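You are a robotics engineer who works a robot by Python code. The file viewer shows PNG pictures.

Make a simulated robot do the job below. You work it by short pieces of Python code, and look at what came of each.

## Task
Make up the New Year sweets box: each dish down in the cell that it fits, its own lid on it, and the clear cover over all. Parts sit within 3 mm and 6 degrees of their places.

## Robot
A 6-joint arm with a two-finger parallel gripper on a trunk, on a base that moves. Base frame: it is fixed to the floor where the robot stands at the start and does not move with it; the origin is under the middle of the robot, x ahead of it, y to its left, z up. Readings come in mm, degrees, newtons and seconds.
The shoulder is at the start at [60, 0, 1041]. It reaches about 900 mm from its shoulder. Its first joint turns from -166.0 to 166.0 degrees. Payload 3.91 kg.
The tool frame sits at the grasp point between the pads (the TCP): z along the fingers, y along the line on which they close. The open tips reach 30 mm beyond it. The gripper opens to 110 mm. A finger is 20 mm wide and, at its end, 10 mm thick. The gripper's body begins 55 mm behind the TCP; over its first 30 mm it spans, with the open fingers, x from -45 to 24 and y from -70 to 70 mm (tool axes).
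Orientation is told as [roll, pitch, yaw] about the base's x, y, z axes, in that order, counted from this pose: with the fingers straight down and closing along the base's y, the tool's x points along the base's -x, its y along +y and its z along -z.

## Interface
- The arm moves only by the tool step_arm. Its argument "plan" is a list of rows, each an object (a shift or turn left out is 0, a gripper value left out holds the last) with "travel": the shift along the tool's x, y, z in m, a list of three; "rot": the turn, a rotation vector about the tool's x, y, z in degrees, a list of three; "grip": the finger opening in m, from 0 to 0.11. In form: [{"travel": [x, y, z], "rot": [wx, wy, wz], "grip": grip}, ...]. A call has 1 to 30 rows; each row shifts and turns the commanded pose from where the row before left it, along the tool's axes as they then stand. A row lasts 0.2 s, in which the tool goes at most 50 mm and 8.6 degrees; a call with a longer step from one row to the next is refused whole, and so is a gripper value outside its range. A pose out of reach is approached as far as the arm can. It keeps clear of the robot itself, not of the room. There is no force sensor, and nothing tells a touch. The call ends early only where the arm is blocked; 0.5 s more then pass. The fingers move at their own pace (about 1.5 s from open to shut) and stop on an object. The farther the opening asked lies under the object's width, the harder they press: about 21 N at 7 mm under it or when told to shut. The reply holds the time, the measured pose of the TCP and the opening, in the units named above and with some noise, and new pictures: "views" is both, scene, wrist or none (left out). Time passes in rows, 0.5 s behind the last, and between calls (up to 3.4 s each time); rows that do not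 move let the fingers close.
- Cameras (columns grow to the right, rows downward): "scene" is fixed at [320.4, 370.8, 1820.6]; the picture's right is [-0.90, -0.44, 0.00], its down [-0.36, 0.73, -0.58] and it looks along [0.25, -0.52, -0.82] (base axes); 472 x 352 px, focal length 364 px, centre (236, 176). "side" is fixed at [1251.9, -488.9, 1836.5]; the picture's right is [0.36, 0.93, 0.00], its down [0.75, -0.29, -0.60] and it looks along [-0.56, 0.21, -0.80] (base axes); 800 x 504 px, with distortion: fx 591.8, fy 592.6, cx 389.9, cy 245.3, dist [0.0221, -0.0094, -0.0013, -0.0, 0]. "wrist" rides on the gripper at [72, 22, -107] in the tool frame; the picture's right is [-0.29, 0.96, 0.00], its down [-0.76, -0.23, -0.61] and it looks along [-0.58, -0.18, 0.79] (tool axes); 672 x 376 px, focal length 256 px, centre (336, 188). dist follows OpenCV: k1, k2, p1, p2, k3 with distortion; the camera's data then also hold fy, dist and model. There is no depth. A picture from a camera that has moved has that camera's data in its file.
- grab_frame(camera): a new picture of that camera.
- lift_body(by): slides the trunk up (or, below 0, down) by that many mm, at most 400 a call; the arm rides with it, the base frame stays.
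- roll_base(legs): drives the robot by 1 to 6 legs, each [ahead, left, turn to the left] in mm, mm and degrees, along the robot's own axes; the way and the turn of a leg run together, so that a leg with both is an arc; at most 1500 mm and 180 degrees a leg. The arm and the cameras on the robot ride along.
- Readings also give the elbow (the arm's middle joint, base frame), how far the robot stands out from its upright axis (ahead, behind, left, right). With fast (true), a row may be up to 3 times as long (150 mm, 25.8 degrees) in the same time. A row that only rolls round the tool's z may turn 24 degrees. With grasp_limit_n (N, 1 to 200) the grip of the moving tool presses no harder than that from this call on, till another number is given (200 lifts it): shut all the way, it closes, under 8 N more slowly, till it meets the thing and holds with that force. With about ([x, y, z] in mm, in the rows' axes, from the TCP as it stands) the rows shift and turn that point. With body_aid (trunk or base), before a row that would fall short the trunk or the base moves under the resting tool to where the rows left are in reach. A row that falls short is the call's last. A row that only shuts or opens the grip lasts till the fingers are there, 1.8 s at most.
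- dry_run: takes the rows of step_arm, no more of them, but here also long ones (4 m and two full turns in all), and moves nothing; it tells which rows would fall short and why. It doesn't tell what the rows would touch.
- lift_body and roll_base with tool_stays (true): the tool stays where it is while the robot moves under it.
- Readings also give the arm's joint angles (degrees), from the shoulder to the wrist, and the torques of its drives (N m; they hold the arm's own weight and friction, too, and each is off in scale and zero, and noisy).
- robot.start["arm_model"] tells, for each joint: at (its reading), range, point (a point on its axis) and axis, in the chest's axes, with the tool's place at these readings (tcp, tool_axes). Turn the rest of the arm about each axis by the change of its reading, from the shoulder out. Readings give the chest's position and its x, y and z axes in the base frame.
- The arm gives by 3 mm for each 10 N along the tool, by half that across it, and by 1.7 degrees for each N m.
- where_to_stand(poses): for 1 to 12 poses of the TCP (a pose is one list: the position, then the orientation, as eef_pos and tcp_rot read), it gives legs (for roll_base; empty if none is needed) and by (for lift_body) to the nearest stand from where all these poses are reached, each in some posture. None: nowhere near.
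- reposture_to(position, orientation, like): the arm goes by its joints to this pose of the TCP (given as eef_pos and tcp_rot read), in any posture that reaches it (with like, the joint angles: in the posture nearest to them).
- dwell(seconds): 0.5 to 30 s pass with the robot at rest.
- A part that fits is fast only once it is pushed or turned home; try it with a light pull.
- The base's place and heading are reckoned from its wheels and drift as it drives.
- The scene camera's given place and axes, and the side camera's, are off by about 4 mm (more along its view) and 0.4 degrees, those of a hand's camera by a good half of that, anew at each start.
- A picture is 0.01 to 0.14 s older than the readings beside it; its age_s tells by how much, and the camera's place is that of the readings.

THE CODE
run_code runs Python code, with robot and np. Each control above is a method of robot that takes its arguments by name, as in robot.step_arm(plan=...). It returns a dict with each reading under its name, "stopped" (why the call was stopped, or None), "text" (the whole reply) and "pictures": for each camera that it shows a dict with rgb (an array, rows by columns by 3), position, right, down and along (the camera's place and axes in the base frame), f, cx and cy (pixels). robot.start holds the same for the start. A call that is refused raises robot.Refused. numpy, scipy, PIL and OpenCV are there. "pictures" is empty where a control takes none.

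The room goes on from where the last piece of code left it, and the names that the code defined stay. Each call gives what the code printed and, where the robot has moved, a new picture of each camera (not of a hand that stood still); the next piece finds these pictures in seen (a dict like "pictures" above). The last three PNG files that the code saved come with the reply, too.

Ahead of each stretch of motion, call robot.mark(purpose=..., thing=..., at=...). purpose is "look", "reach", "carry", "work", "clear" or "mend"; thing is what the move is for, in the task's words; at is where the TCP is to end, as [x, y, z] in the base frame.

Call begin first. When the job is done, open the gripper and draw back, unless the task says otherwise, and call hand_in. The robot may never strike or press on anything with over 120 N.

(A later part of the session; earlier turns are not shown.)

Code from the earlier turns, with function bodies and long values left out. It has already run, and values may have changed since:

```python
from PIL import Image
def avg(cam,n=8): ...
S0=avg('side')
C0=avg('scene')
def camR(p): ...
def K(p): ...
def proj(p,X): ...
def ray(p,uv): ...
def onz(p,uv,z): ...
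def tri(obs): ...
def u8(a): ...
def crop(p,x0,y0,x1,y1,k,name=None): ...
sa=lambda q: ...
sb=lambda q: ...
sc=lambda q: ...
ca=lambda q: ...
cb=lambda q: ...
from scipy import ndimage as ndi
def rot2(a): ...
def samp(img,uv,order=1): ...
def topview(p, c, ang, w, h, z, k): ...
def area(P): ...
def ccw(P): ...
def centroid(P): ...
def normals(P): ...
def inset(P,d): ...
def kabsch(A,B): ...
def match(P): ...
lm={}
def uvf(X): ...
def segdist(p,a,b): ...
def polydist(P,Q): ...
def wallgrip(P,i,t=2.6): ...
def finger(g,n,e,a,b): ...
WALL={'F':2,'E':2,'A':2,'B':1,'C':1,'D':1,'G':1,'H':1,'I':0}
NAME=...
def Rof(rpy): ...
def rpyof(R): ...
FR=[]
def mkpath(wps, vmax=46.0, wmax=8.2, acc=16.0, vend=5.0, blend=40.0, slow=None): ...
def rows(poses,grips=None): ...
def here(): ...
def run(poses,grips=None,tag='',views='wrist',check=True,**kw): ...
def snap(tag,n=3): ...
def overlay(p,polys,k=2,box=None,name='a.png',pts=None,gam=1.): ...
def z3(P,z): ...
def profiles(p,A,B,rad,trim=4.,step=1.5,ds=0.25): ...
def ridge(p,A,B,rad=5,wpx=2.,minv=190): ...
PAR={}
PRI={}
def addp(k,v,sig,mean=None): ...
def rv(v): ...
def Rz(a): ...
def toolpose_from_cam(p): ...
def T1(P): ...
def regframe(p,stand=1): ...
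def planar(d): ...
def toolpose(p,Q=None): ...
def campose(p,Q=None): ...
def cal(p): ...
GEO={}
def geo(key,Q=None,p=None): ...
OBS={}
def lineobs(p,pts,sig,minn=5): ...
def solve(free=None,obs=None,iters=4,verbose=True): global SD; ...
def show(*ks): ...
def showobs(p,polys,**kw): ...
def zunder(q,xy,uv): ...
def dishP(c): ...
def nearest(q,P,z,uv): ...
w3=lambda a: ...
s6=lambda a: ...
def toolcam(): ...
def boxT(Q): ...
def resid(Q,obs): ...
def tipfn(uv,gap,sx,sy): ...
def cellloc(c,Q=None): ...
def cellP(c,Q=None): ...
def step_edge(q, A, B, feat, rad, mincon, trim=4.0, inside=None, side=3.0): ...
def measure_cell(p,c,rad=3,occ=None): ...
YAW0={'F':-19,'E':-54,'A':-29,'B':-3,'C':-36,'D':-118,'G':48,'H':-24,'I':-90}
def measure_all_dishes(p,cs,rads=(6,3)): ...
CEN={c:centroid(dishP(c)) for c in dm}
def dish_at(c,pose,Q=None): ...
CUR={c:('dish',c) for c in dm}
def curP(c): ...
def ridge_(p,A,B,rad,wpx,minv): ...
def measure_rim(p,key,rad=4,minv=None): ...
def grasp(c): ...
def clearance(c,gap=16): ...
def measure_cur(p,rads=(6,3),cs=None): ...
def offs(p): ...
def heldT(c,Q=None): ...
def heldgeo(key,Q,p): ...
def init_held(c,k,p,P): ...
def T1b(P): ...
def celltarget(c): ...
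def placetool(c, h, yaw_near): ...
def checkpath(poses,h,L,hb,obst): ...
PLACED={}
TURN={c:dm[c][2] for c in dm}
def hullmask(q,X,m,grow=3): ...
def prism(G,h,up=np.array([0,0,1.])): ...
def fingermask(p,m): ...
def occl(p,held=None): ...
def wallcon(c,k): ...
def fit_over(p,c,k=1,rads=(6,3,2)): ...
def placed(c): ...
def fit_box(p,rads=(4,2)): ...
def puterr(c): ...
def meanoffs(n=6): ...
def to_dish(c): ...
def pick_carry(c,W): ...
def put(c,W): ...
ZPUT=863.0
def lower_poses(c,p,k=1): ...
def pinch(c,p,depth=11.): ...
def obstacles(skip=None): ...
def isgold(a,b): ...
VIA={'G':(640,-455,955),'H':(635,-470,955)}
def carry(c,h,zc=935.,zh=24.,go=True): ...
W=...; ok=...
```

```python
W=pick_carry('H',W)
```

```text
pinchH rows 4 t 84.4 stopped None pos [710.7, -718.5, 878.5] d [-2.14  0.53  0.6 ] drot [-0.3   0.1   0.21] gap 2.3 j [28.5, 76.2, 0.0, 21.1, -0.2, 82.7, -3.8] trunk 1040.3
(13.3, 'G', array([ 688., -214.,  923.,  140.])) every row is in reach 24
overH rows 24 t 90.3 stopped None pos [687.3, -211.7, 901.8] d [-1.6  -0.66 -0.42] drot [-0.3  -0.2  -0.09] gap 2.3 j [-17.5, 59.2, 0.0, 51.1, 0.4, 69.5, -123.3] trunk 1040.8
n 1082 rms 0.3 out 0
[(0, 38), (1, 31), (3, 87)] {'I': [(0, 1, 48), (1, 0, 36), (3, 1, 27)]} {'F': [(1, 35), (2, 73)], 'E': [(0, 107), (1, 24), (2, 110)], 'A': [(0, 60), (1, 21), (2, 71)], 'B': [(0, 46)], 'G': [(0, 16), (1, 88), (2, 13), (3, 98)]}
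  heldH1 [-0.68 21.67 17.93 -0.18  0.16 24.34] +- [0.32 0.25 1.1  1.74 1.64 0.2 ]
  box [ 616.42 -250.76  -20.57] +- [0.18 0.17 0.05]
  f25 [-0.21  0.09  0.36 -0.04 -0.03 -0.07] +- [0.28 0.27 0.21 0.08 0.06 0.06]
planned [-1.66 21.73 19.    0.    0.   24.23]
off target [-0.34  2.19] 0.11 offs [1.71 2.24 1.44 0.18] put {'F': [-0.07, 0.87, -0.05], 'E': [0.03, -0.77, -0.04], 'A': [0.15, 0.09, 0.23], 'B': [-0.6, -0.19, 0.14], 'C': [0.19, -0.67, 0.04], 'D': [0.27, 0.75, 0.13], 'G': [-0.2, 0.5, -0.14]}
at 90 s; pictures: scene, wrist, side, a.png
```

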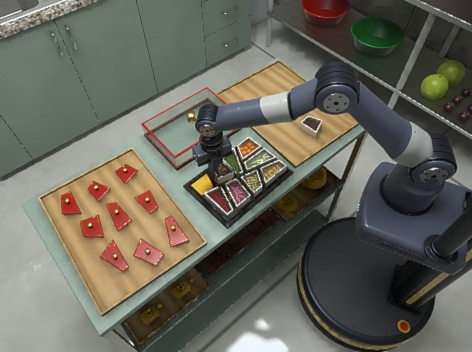

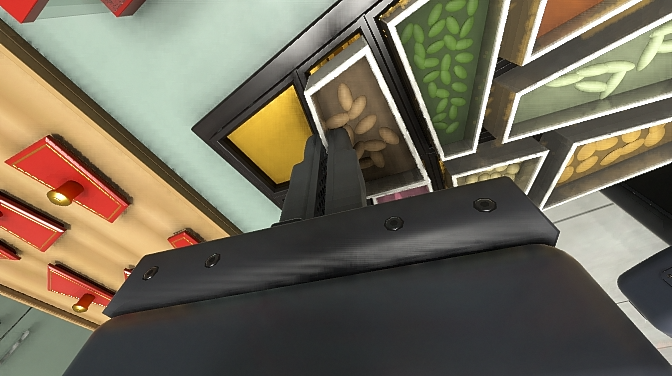

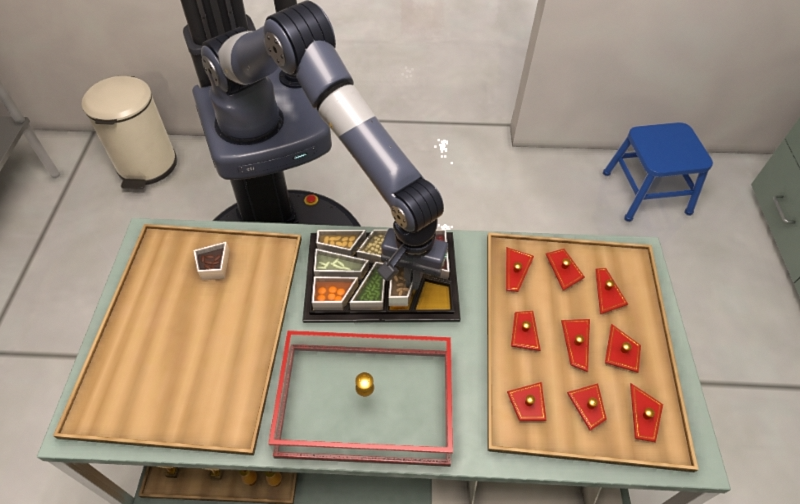

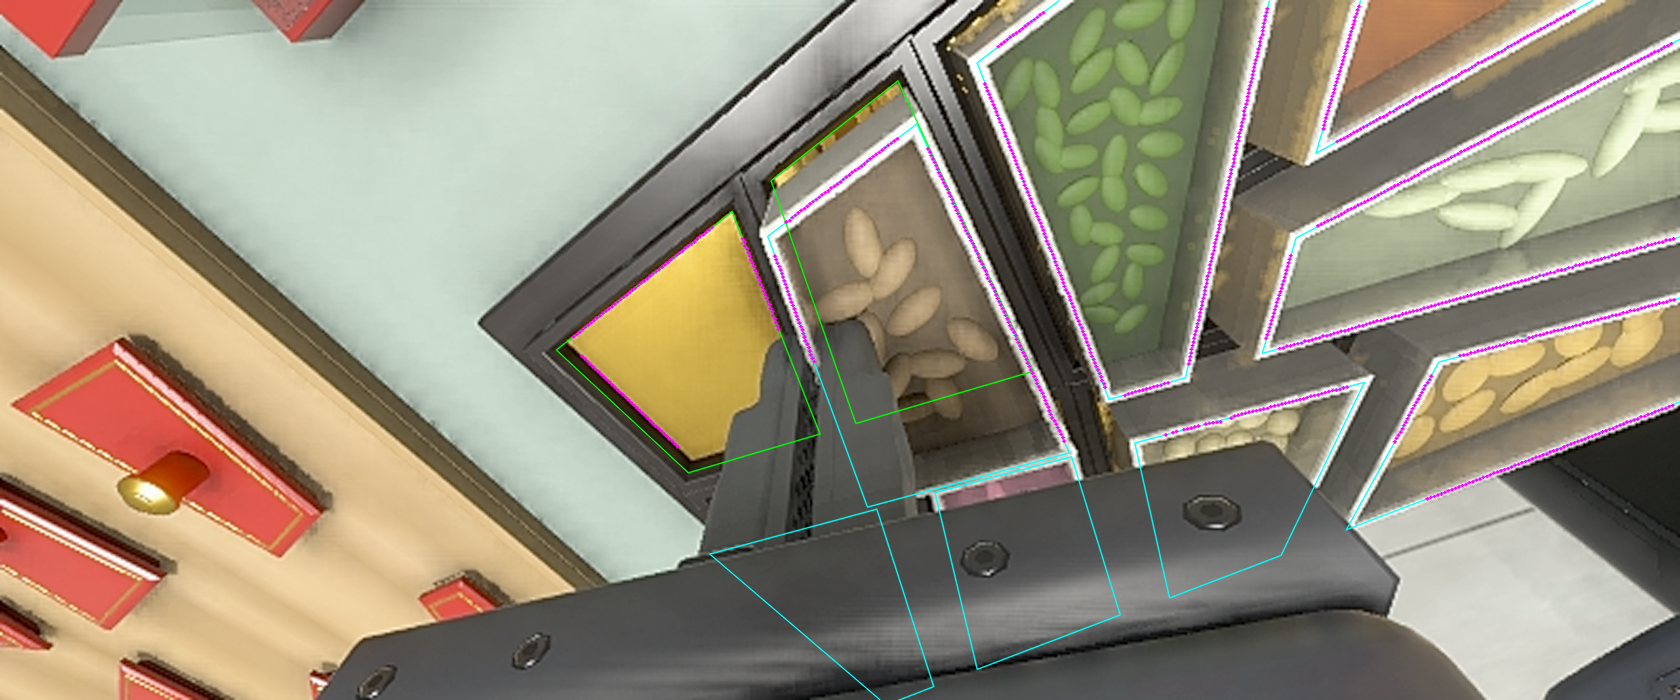

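```python
WALL['I']=1; YAW0['I']=-2
ok=put('H',W); print(ok,offs(FR[-1]))
if ok: W,ok=to_dish('I'); print(ok)
```

```text
correction [ -0.56   1.44 -19.9    0.01]
putH rows 5 t 91.7 stopped None pos [688.0, -209.2, 882.6] d [-0.35  0.4   0.29] drot [ 0.1  0.2 -0.1] gap 11.3 j [-18.0, 60.9, 0.0, 51.4, -0.2, 67.6, -122.6] trunk 1040.8
n 1122 rms 0.3 out 0
{'I': 3} {'F': [(1, 37), (2, 78)], 'E': [(0, 86), (1, 26), (2, 94)], 'A': [(0, 40), (1, 35), (2, 69)], 'B': [(0, 8)], 'G': [(0, 12), (1, 97), (2, 14), (3, 108)], 'H': [(0, 38), (1, 34), (2, 17), (3, 88)]}
placed H err [0.13 0.22 0.09] rim z [863.59 863.56 863.42 863.43] zput [863.3] edges 4
True [1.48 0.61 0.88 0.13]
every row is in reach clearance (241.5, 'E')
hoverI rows 21 t 96.9 stopped None pos [474.2, -591.6, 899.7] d [-1.05  0.88 -0.45] drot [0.2  0.2  0.01] gap 16.5 j [28.5, 34.7, 0.0, 98.2, 0.1, 47.2, -26.7] trunk 1040.5
n 1136 rms 0.31 out 0
{'I': [(0, 64), (1, 22), (2, 16), (3, 64)], 'F': [(0, 34), (2, 10), (3, 40)]}
res [ 0.2 -0.3 -1.2  0.3  0.1  1.2 -0.2 -0.3] wall in tool [27.06 -0.11 41.16] [-25.08  -0.07  40.85] offs [ 1.47  0.94 -0.06  0.08]
True
at 97 s; pictures: scene, wrist, side, b.png, a.png
```

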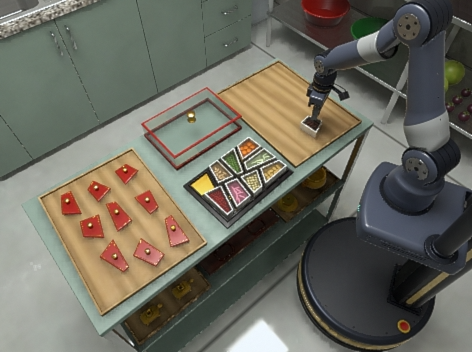

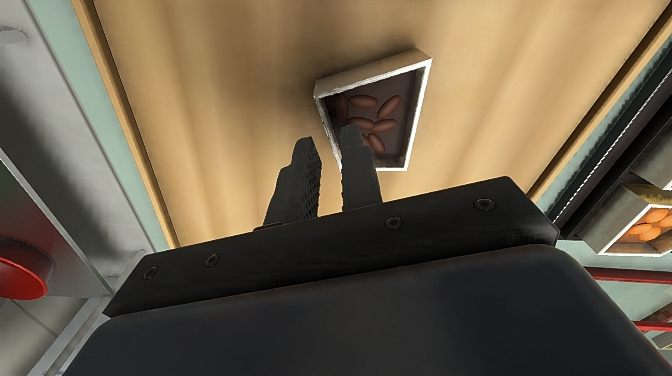

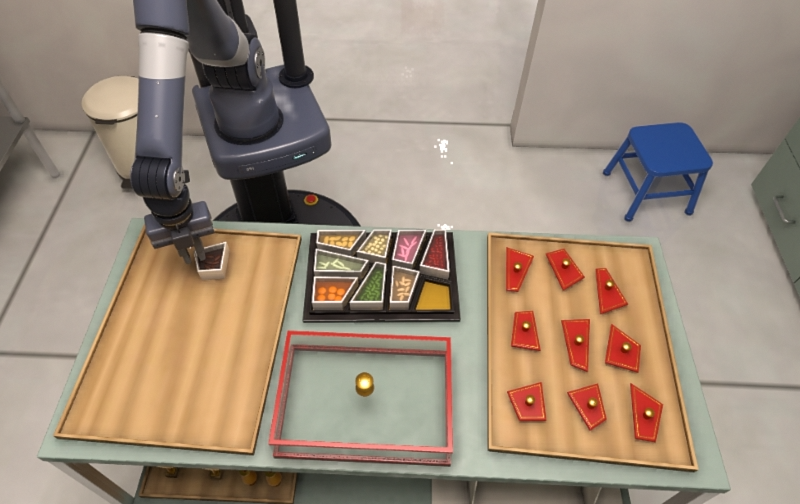

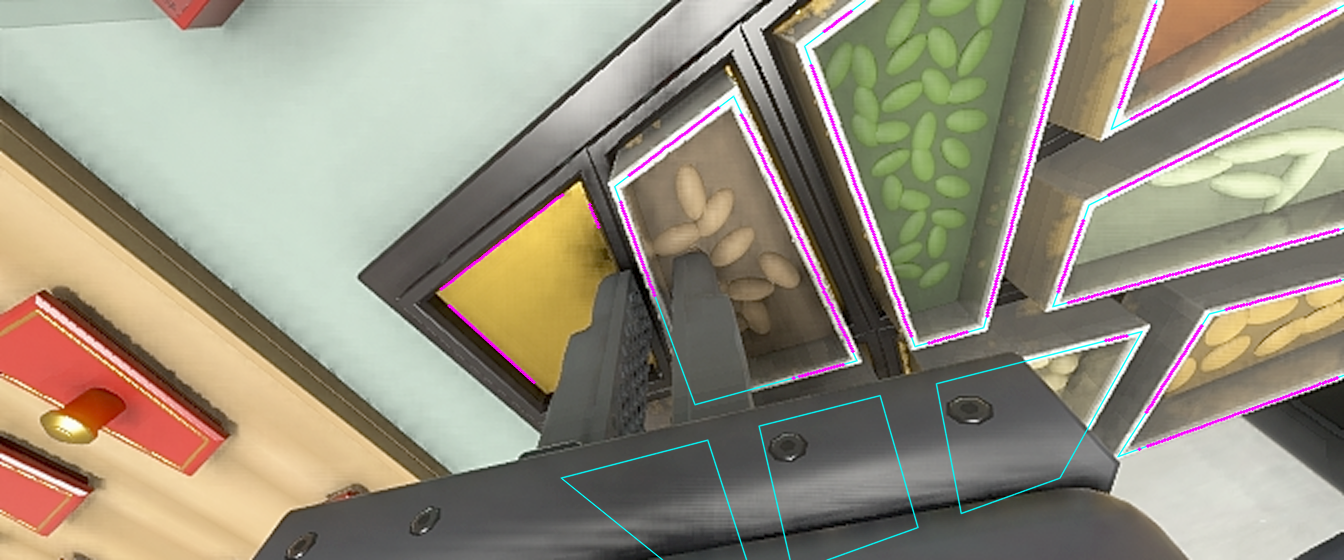

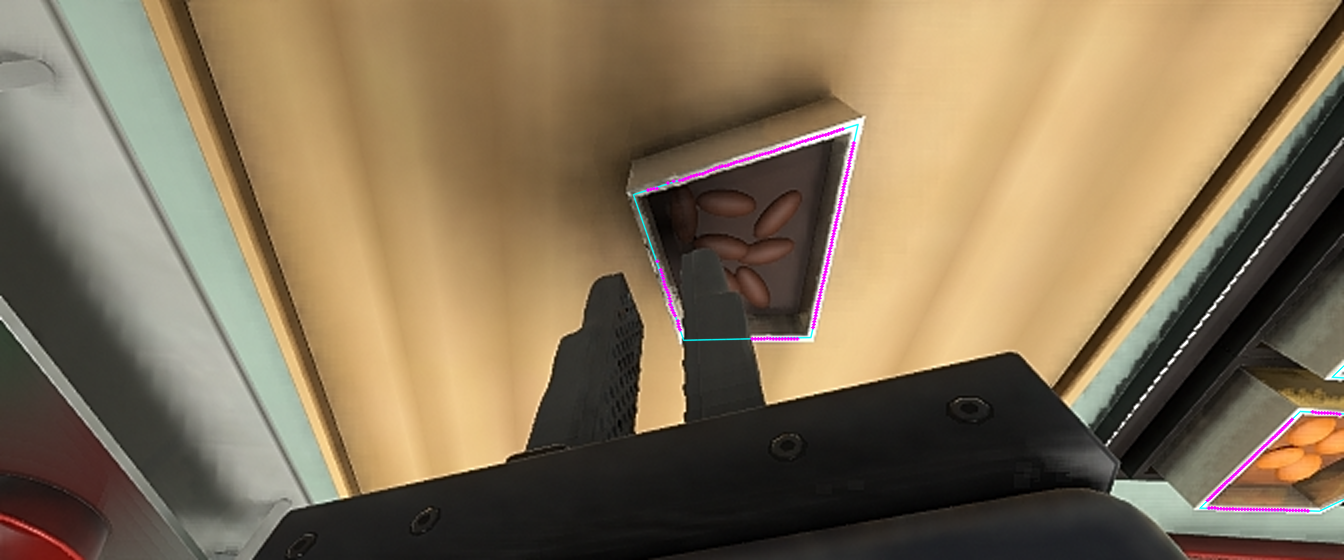

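```python
W=pick_carry('I',W)
```

```text
pinchI rows 4 t 98.5 stopped None pos [474.6, -592.0, 878.8] d [-0.71  0.45  0.64] drot [-0.2  0.  -0.1] gap 2.5 j [28.4, 37.5, 0.0, 99.0, -0.2, 43.4, -26.3] trunk 1040.5
(12.4, 'H', array([ 718., -150.,  922.,  158.])) every row is in reach 24
overI rows 24 t 104.4 stopped None pos [718.3, -147.8, 902.5] d [-1.16 -0.26  0.29] drot [ 0.   -0.2  -0.02] gap 2.5 j [-22.2, 69.1, 0.0, 31.3, 0.1, 79.6, -136.7] trunk 1040.2
n 1180 rms 0.31 out 0
[(0, 80), (1, 19), (2, 18), (3, 72)] {} {'F': [(1, 10)], 'E': [(0, 24), (1, 26), (2, 50)], 'A': [(0, 19), (1, 48), (2, 63)], 'B': [(0, 24), (3, 32)], 'D': [(0, 16)], 'G': [(0, 23), (1, 95), (3, 105)], 'H': [(0, 39), (1, 73), (2, 33), (3, 86)]}
  heldI1 [ 0.44 27.57 17.74 -0.3  -1.27  1.31] +- [0.29 0.22 0.63 0.99 0.48 0.26]
  box [ 616.32 -250.78  -20.56] +- [0.16 0.15 0.04]
  f28 [ 1.05  0.71 -1.07  0.11 -0.15  0.03] +- [0.29 0.26 0.3  0.08 0.06 0.06]
planned [-0.16 27.66 19.    0.    0.    1.35]
off target [-0.92 -0.19] 0.11 offs [1.28 0.59 0.34 0.09] put {'F': [-0.06, 0.88, -0.04], 'E': [0.04, -0.77, -0.04], 'A': [0.16, 0.08, 0.23], 'B': [-0.59, -0.19, 0.13], 'C': [0.21, -0.67, 0.03], 'D': [0.4, 0.64, 0.09], 'G': [-0.19, 0.52, -0.11], 'H': [0.08, 0.21, 0.14]}
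at 104 s; pictures: scene, wrist, side, a.png
```

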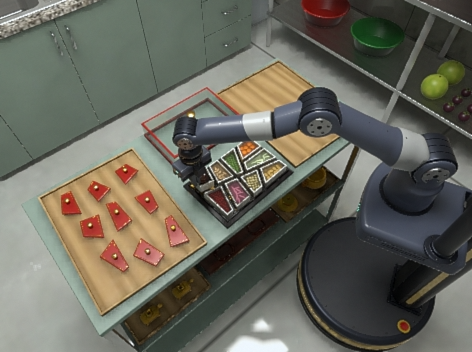

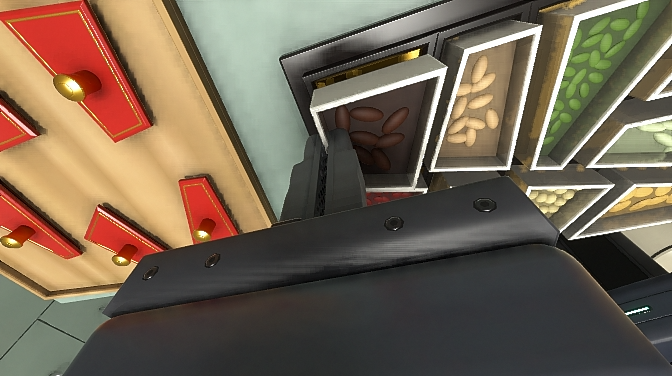

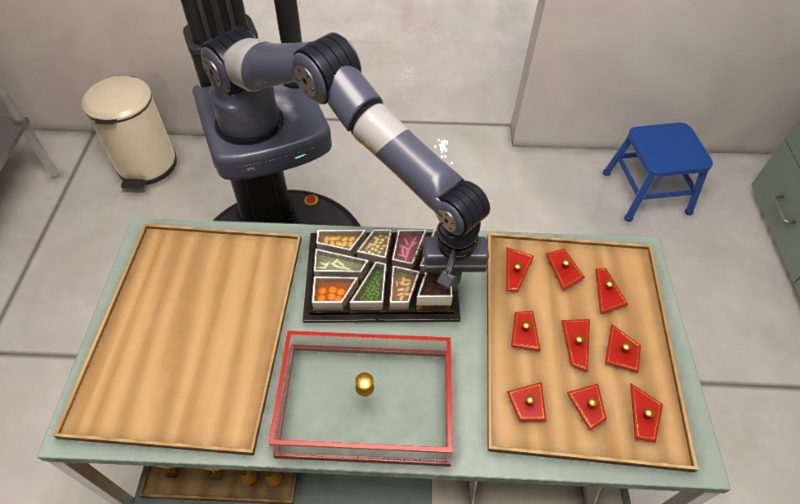

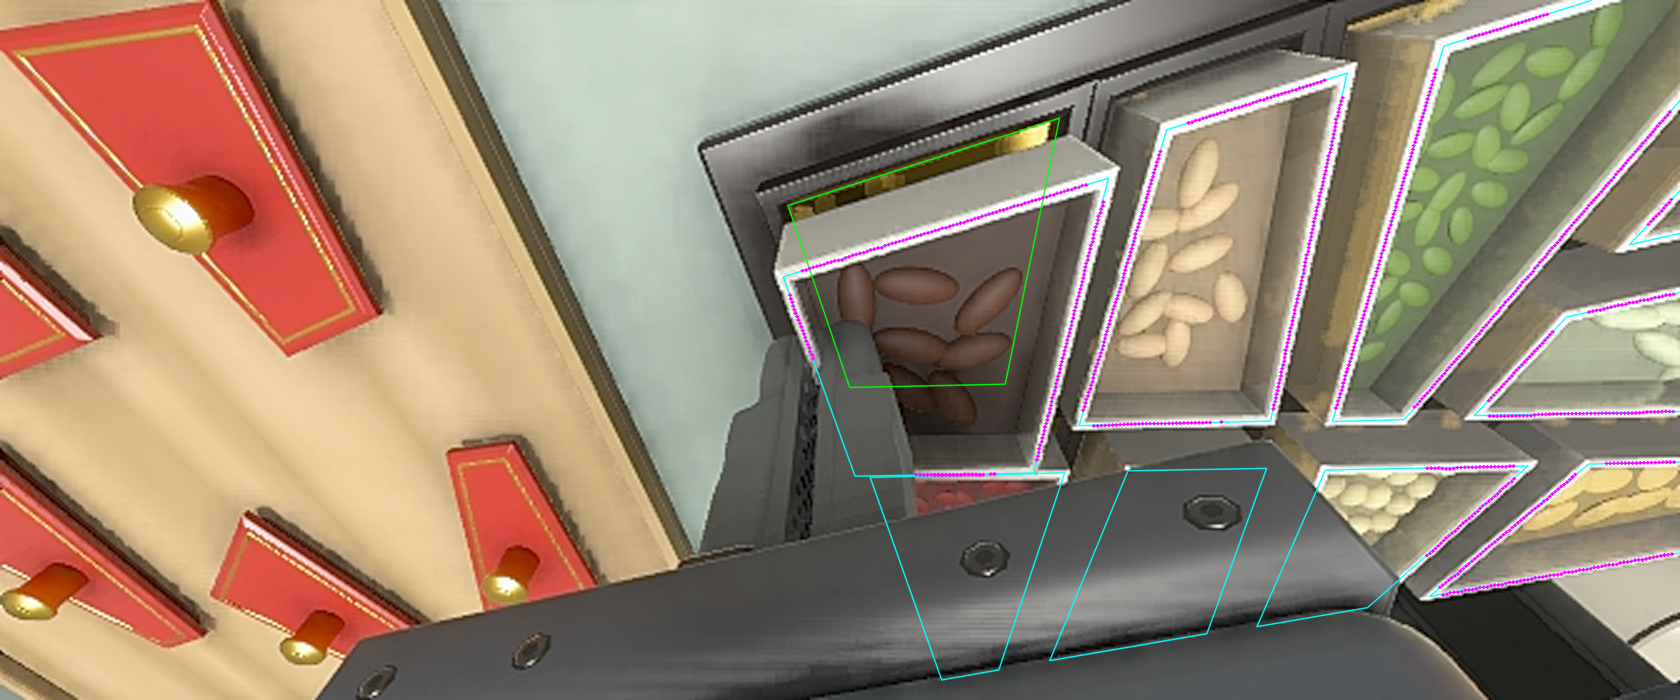

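```python
OBS.pop((W['id'],('held','I',1),2)); OBS.pop((W['id'],CUR['D'],0)); solve(); show('heldI1',W['id']); print(offs(W))
ok=put('I',W); print(ok,offs(FR[-1]))
for c in PLACED: print(c,puterr(c))
```

```text
n 1176 rms 0.31 out 0
  heldI1 [ 0.54 27.61 17.84 -0.08 -0.51  1.46] +- [0.31 0.23 0.66 1.15 0.97 0.32]
  f28 [ 1.09  0.61 -1.27  0.07 -0.12 -0.  ] +- [0.29 0.27 0.32 0.08 0.07 0.06]
[1.25 0.69 0.55 0.12]
correction [ -0.85  -0.01 -20.4   -0.04]
putI rows 5 t 105.7 stopped None pos [717.6, -147.2, 881.5] d [-1.01  0.35 -0.31] drot [ 0.1  -0.3   0.02] gap 11.4 j [-22.2, 70.4, 0.0, 32.1, 0.1, 77.5, -136.7] trunk 1040.2
n 1208 rms 0.31 out 0
{} {'E': [(1, 30), (2, 33)], 'A': [(1, 52), (2, 49)], 'B': [(0, 41), (3, 46)], 'G': [(0, 29), (1, 101), (3, 77)], 'H': [(0, 45), (1, 79), (3, 82)], 'I': [(0, 79), (1, 23), (2, 13), (3, 70)]}
placed I err [-0.12  0.5   0.04] rim z [863.61 862.85 863.22 863.81] zput [863.33] edges 4
True [0.73 0.73 0.33 0.07]
F [-0.07  0.88 -0.05]
E [ 0.04 -0.77 -0.04]
A [0.16 0.09 0.23]
B [-0.59 -0.2   0.14]
C [ 0.19 -0.66  0.05]
D [0.28 0.76 0.13]
G [-0.19  0.53 -0.12]
H [0.13 0.18 0.1 ]
I [-0.12  0.5   0.04]
at 106 s; pictures: scene, wrist, side, b.png
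```

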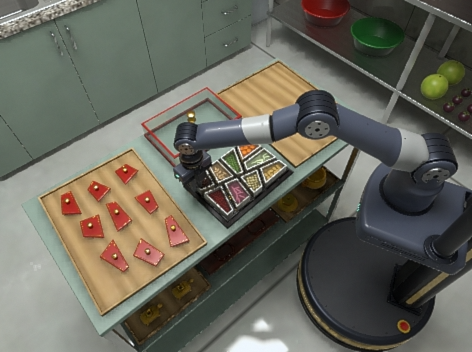

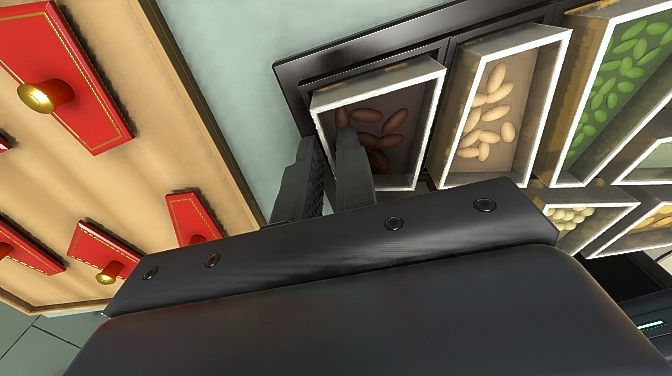

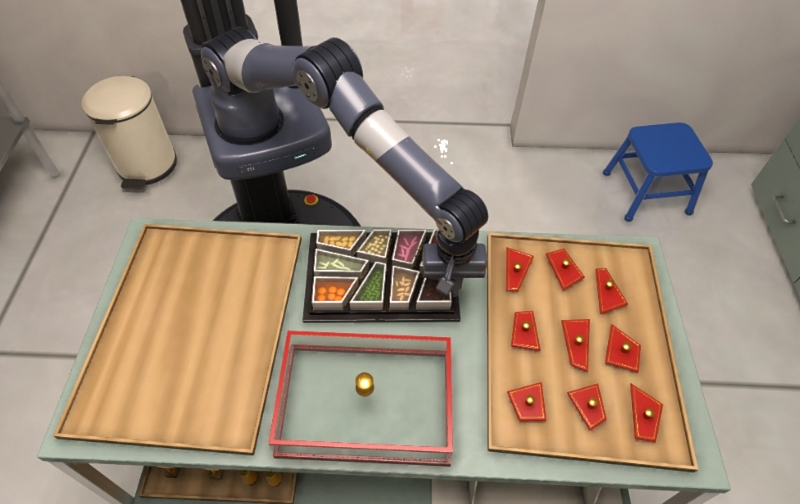

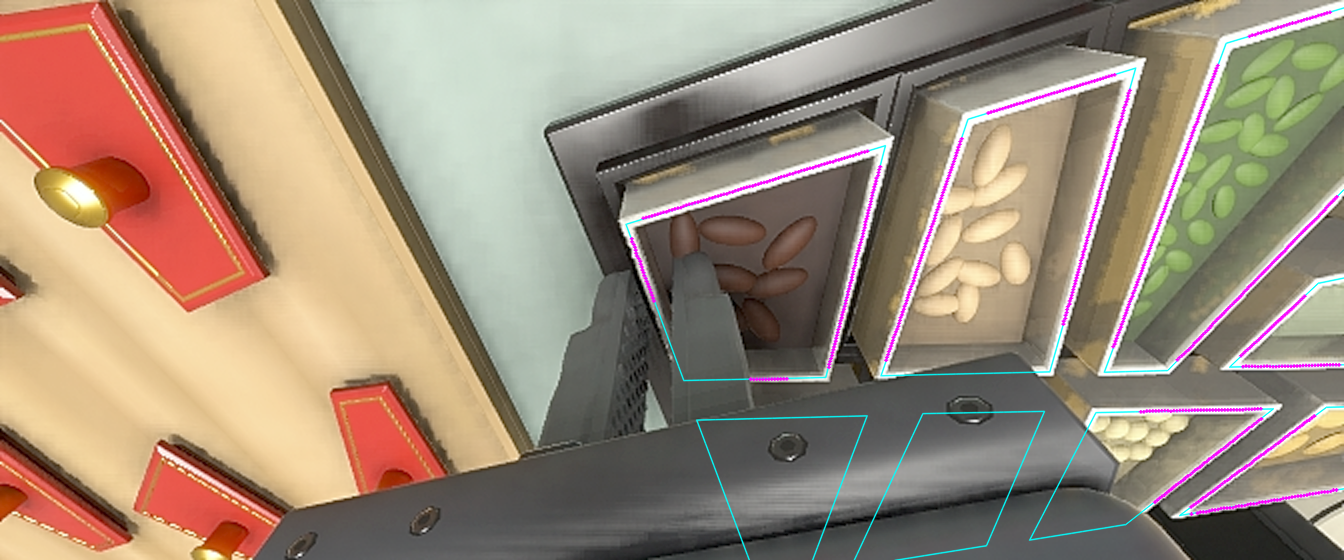

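```python
LID0={c:T1b(lm[c][1]) for c in lm}
addp('lidz',[829.,825.],[4,4]); addp('lidin',[0.8,5.],[2,2]); addp('lidinb',0.8,2)
for cam in ('side','scene','wrist'): addp('rb'+cam,0.,0.3)
def lidloc(c,d,Q=None):
    Q=Q or PAR; L=cellloc(c,Q); return inset(L,d)-centroid(inset(L,.8))
def lidrings(c,Q):  # top outline, bottom outline, gold line, in the lid's own frame (z from the top)
    return [z3(lidloc(c,Q['lidin'][0],Q),0),z3(lidloc(c,Q['lidinb'][0],Q),Q['lidz'][1]-Q['lidz'][0]),z3(lidloc(c,Q['lidin'][1],Q),0)]
def lidgeo(key,Q,p):
    c,ep,lv=key[1:]; t=Q['lid%s%s'%(c,ep)]; z=Q['zlid'][0] if ep=='on' else Q['lidz'][0]
    return lidrings(c,Q)[lv]@Rz(t[2]).T+[t[0],t[1],z]
GEO['lid']=lidgeo
for c in lm:
    th,t,e=kabsch(lidloc(c,.8),LID0[c]); addp('lid%s0'%c,[*t,th],[8,8,5])
LCUR={c:('lid',c,'0') for c in lm}
def redness(V): return (V[...,0]-V[...,1])/(V[...,0]+V[...,1]+20)*255
def isred(a,b): return a[0]>50 and a[1]<.62*a[0] and (b[1]>.62*b[0])
def thinline(q,A,B,rad,wpx):
    pr=profiles(q,A,B,rad+wpx+3,trim=3)
    if pr is None: return np.zeros((0,2))
    c,n,o,V,good=pr; out=[]; w=int((wpx/2+2.2)*4)
    for i in range(len(c)):
        f=V[i,:,1]; sm=ndi.gaussian_filter1d(f,max(2,wpx)); sc_=sm-np.maximum(np.roll(sm,w),np.roll(sm,-w)); m=(np.abs(o)<=rad)&good[i]
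        if not m.any(): continue
        j=np.argmax(np.where(m,sc_,-1e9))
        if j-w<0 or j+w>=len(o) or not good[i,j-w:j+w+1].all() or sc_[j]<10: continue
        a,b=V[i,j-w],V[i,j+w]
        if a[1]>.55*a[0] or b[1]>.55*b[0]: continue
        s_=f[j-w:j+w+1]; lo=max(s_[0],s_[-1]); ww=np.maximum(s_-(lo+.3*(s_.max()-lo)),0)
        if ww.sum()<=0: continue
        out.append(c[i]+n*(ww@o[j-w:j+w+1])/ww.sum())
    return np.array(out).reshape(-1,2)
def measure_lid(p,key,rad=3,occ=None,outline=True):
    q=cal(p); res=[]; G=[geo(key+(lv,),None,p) for lv in range(3)]; n=normals(G[0][:,:2])
    def add(pts,lv,i,sig,bias=None):
        if occ is not None and len(pts): pts=pts[occ[pts[:,1].astype(int),pts[:,0].astype(int)]==0]
        o=lineobs(p,pts,sig,8 if p['cam']=='wrist' else 5)
        if o:
            o['p']=p; OBS[(p['id'],key+(lv,),i)]=o; res.append('%d%s'%(i,'tbg'[lv]))
            if bias: o['bias']=bias
    for i in range(4):
        for lv in range(3): OBS.pop((p['id'],key+(lv,),i),None)
        j=(i+1)%4; M=(G[0][i]+G[0][j])/2
        if (M-q['position'])@q['along']<30: continue
        lv=1 if n[i]@(q['position'][:2]-G[0][i,:2])>0 else 0
        if outline: add(step_edge(q,G[lv][i],G[lv][j],redness,rad,25,trim=4,inside=isred,side=2.5),lv,i,{'wrist':.6,'side':.2,'scene':.3}[p['cam']],'rb'+p['cam'])
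        if p['cam']=='wrist':
            n3=np.r_[n[i],0]; u=proj(q,[M-n3*.6,M+n3*.6,M+(G[0][j]-G[0][i])*.01,M]); t_=u[2]-u[3]; t_/=np.linalg.norm(t_); wpx=abs((u[1]-u[0])@[-t_[1],t_[0]])
            if wpx<8: add(thinline(q,G[2][i],G[2][j],rad,wpx),2,i,.3)
    return res
WL=[p for p in FR if p['tag'] in ('overC','putC','overD','putD','overH','putH','overI','putI')]
LP=['lidz','lidin','lidinb','rbside','rbscene','rbwrist']+['lid%s0'%c for c in lm]
for rad in (2.5,1.5):
    for p in (S0,C0):
        for c in lm: measure_lid(p,LCUR[c],rad)
    solve(LP,{k:o for k,o in OBS.items() if k[1][0]=='lid'})
show('lidz','lidin','lidinb')
lp=lambda p,cs=None:[(geo(LCUR[c]+(lv,),None,p),col) for c in (cs or LCUR) for lv,col in ((0,(0,255,255)),(2,(0,0,255)))]
showobs(S0,lp(S0),k=6,box=(490,230,690,460))
showobs(FR[-2],lp(FR[-2]),k=5,box=(0,0,280,300),name='b.png')
p=[p for p in FR if p['tag']=='putD'][0]; showobs(p,lp(p),k=6,box=(490,0,672,260),name='c.png')
```

```text
n 128 rms 0.8 out 1
n 130 rms 0.76 out 0
  lidz [832.75 829.9 ] +- [0.62 0.54]
  lidin [0.35 5.  ] +- [0.37 2.  ]
  lidinb [1.41] +- [0.41]
at 106 s; pictures: a.png, b.png, c.png
```

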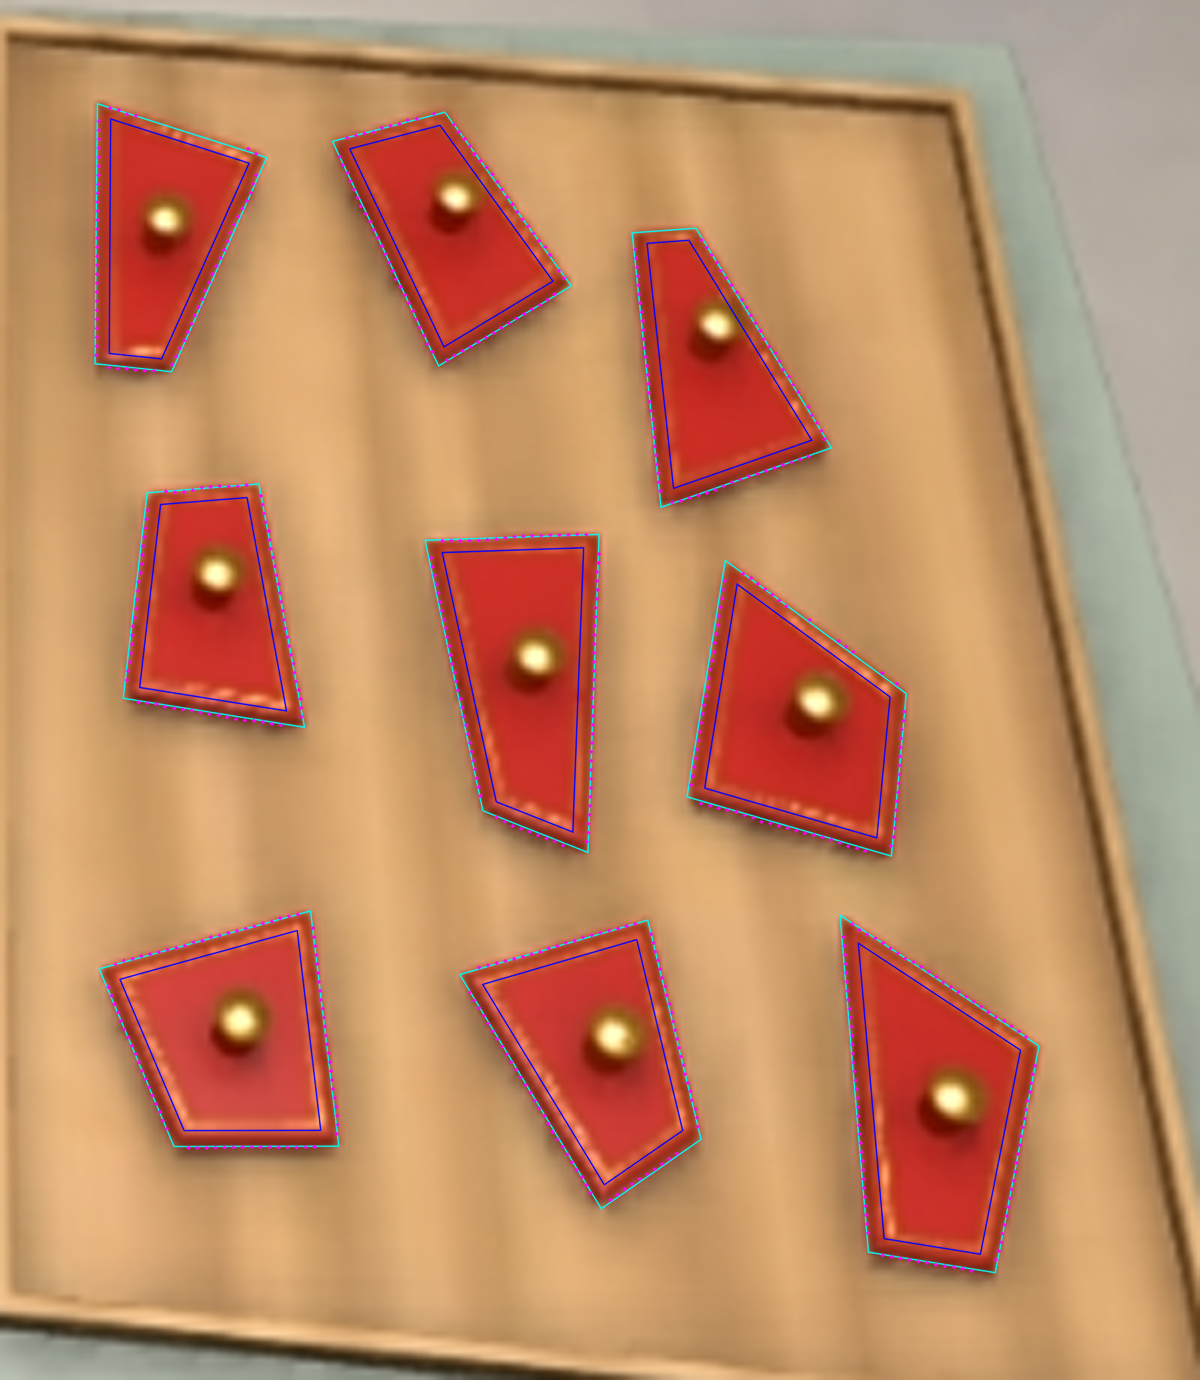

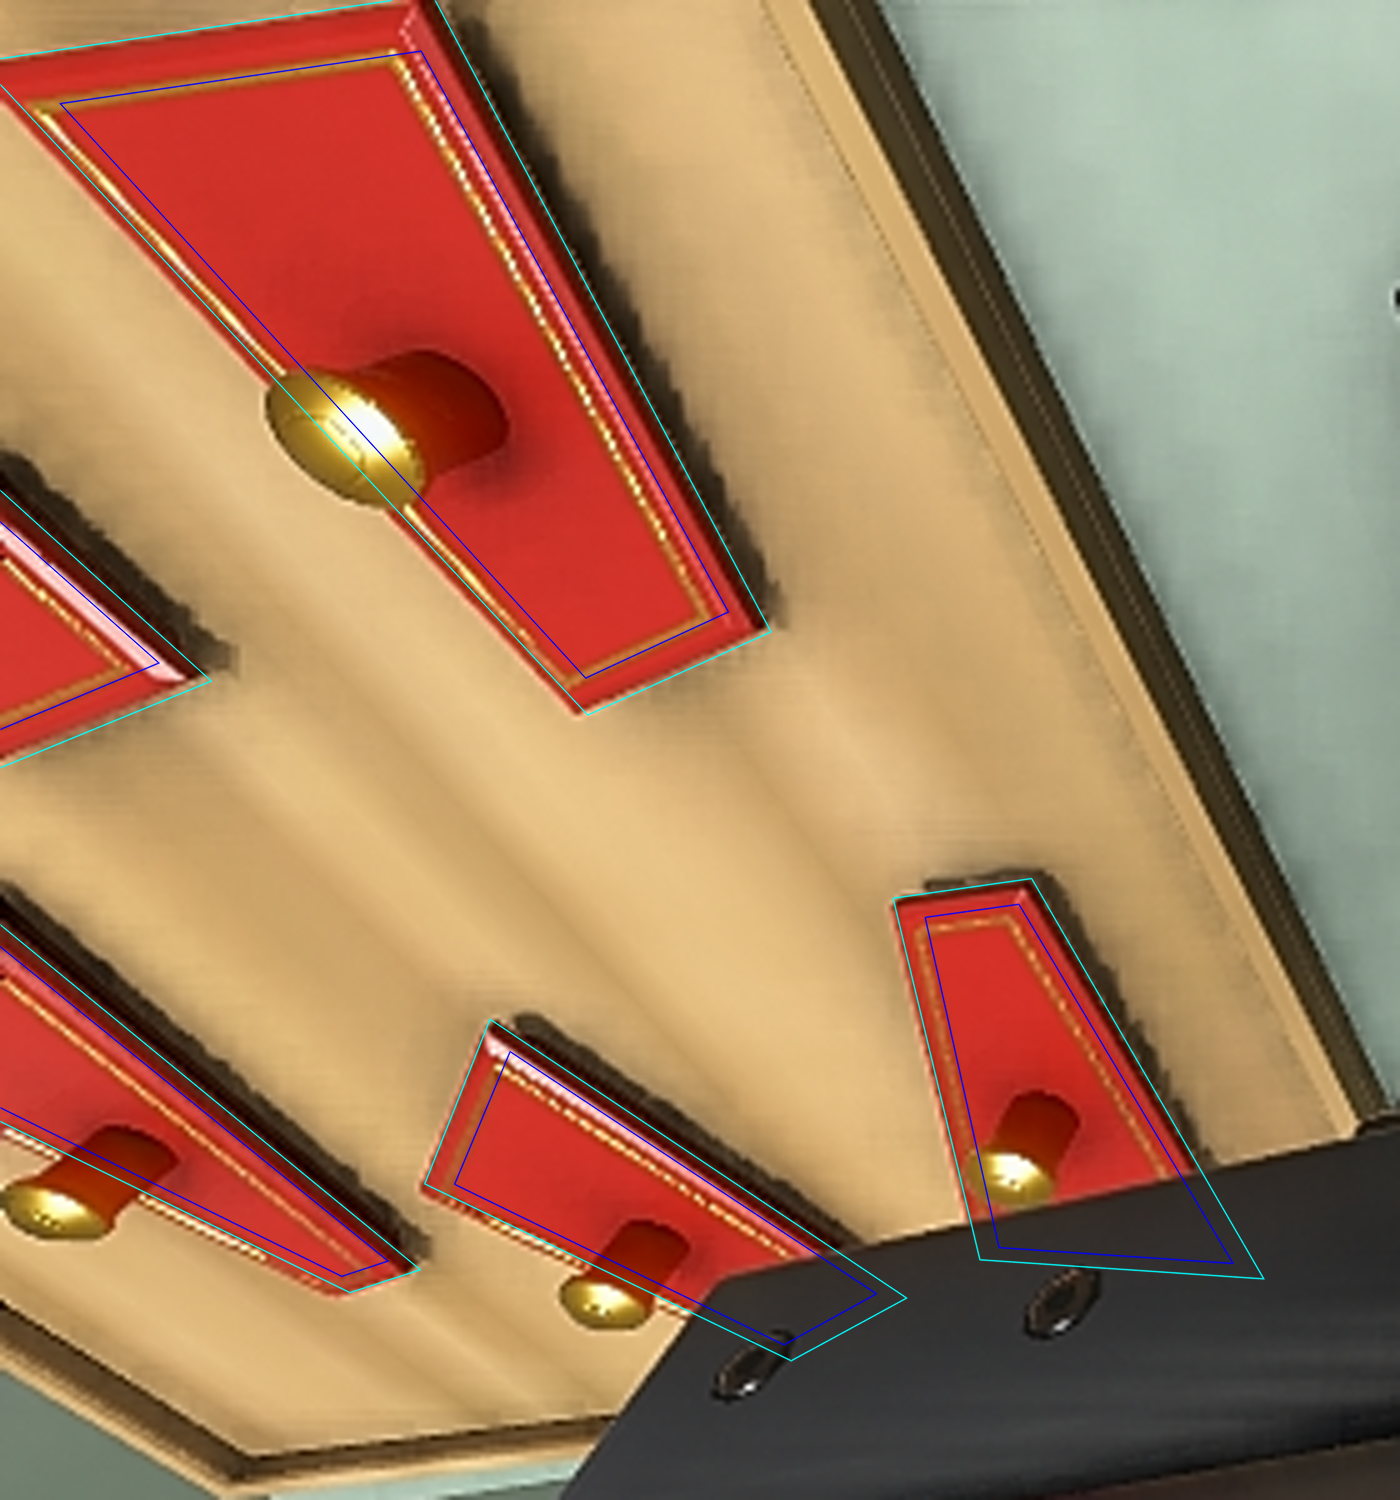

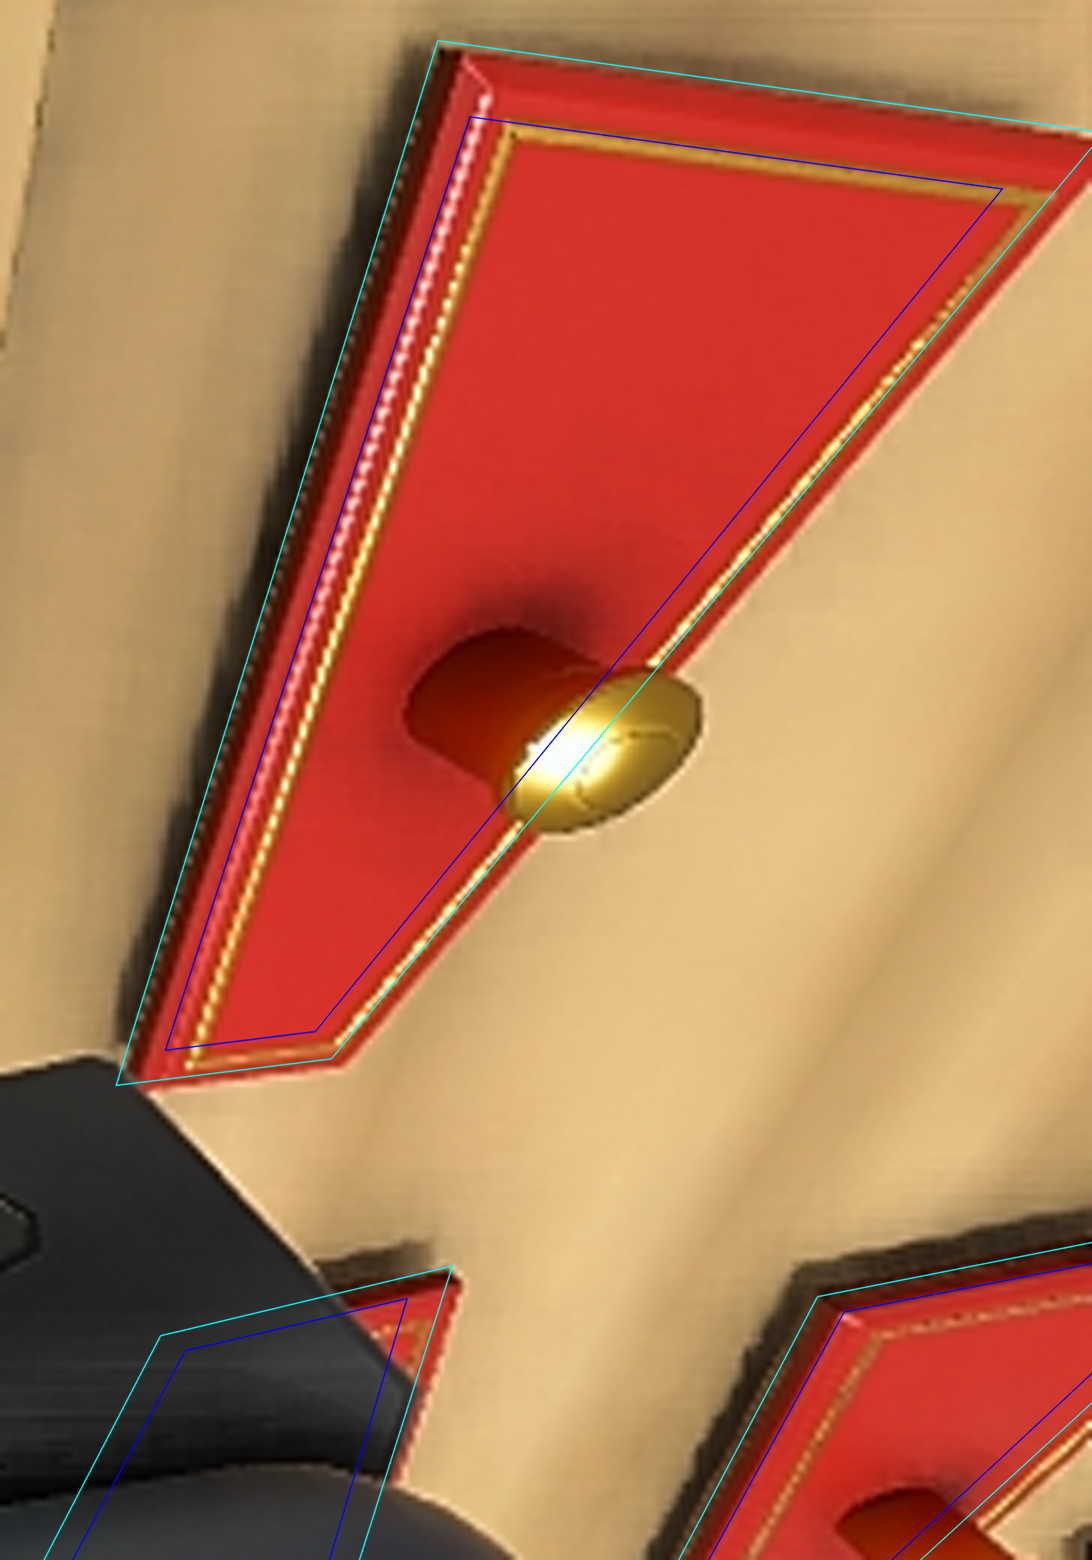

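```python
addp('lidz',[835.,829.9,832.7],[4,4,4]); PAR['lidin'][1]=5.5; PRI['lidin'][0][1]=5.5
def lidrings(c,Q):
    z=Q['lidz']; return [z3(lidloc(c,Q['lidin'][0],Q),z[2]-z[0]),z3(lidloc(c,Q['lidinb'][0],Q),z[1]-z[0]),z3(lidloc(c,Q['lidin'][1],Q),0)]
for rad in (5,3,2):
    for p in WL:
        m=occl(p); out={c:measure_lid(p,LCUR[c],rad,m) for c in lm}
        if rad==2: print(p['tag'],{c:' '.join(v) for c,v in out.items() if v})
    if rad==5: solve(LP,{k:o for k,o in OBS.items() if k[1][0]=='lid'})
    else: solve()
show('lidz','lidin','lidinb','side','scene','he','zrim','zput','boxz','trayl','rbwrist','rbside','rbscene')
showobs(FR[-2],lp(FR[-2]),k=5,box=(0,0,280,300),name='b.png')
# knob: centre of foot and of head, seen in several frames
pD=[p for p in FR if p['tag']=='putD'][0]; pI=FR[-2]
def circ(c,r,z): t=np.linspace(0,2*np.pi,25)[:-1]; return np.c_[c[0]+r*np.cos(t),c[1]+r*np.sin(t),np.full(24,z)]
zt=PAR['lidz'][0]
kn=lambda c:[(circ(PAR['lid%s0'%c][:2],7,zt),(0,255,0)),(circ(PAR['lid%s0'%c][:2],8,zt+16),(0,255,255))]
a=overlay(cal(pD),kn('D'),14,(545,90,620,150),None); b=overlay(cal(pI),kn('H'),14,(40,55,115,115),None); Image.fromarray(np.vstack([a,b])).save('a.png')
```

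```text
n 376 rms 2.48 out 32
n 1580 rms 0.74 out 13
overC {'D': '1b 1g 2t 2g', 'H': '1b 1g 2t', 'I': '0g 1b 1g 2t'}
putC {'D': '1b', 'H': '1b 1g', 'I': '0g 1b 1g 2t'}
overD {'D': '0t 0g 1b 1g 2g 3t 3g', 'C': '1b', 'E': '0b 0g 3b 3g', 'F': '2b 3t', 'A': '2b 2g'}
putD {'D': '0t 0g 1b 1g 3t 3g', 'E': '0b 0g 3b 3g', 'A': '2b 2g 3t'}
overH {'G': '0t 1t 3b 3g', 'H': '0b 0g 1b 1g 2t 2g 3t', 'E': '2t 3b 3g'}
putH {'G': '0t 1t 3b 3g', 'H': '0b 0g 1b 1g 2t 2g 3t', 'E': '2t 3b 3g'}
overI {'D': '1b 1g 2b 2g 3t 3g', 'C': '1b 1g 2t 2g 3t', 'G': '1t 3b 3g', 'H': '0t 0g 1b 1g 2t 2g 3t 3g', 'E': '0b 0g 3t 3g'}
putI {'D': '1b 1g 2b 2g 3t 3g', 'C': '1b 1g 2t 2g 3t', 'G': '1t 3b 3g', 'H': '0t 0g 1b 1g 2t 2g 3t 3g'}
n 1584 rms 0.61 out 11
  lidz [835.97 830.68 832.76] +- [0.51 0.54 0.54]
  lidin [1.25 5.45] +- [0.14 0.09]
  lidinb [2.37] +- [0.19]
  side [ 2.09  1.66  5.19  0.23  0.08 -0.01] +- [3.43 2.71 2.09 0.06 0.12 0.16]
  scene [ 1.22 -0.71  1.92  0.14 -0.08  0.48] +- [3.47 2.79 2.15 0.07 0.13 0.17]
  he [ 3.41  0.75  0.88 -0.07 -0.18 -0.07] +- [0.11 0.3  0.41 0.03 0.03 0.03]
  zrim [859.15] +- [0.5]
  zput [863.26] +- [0.49]
  boxz [829.84 836.93] +- [0.51 0.51]
  trayl [-459.02 -514.21  825.42] +- [0.78 0.88 1.21]
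  rbwrist [-0.92] +- [0.18]
  rbside [-0.57] +- [0.08]
  rbscene [-0.19] +- [0.06]
at 106 s; pictures: b.png, a.png
```

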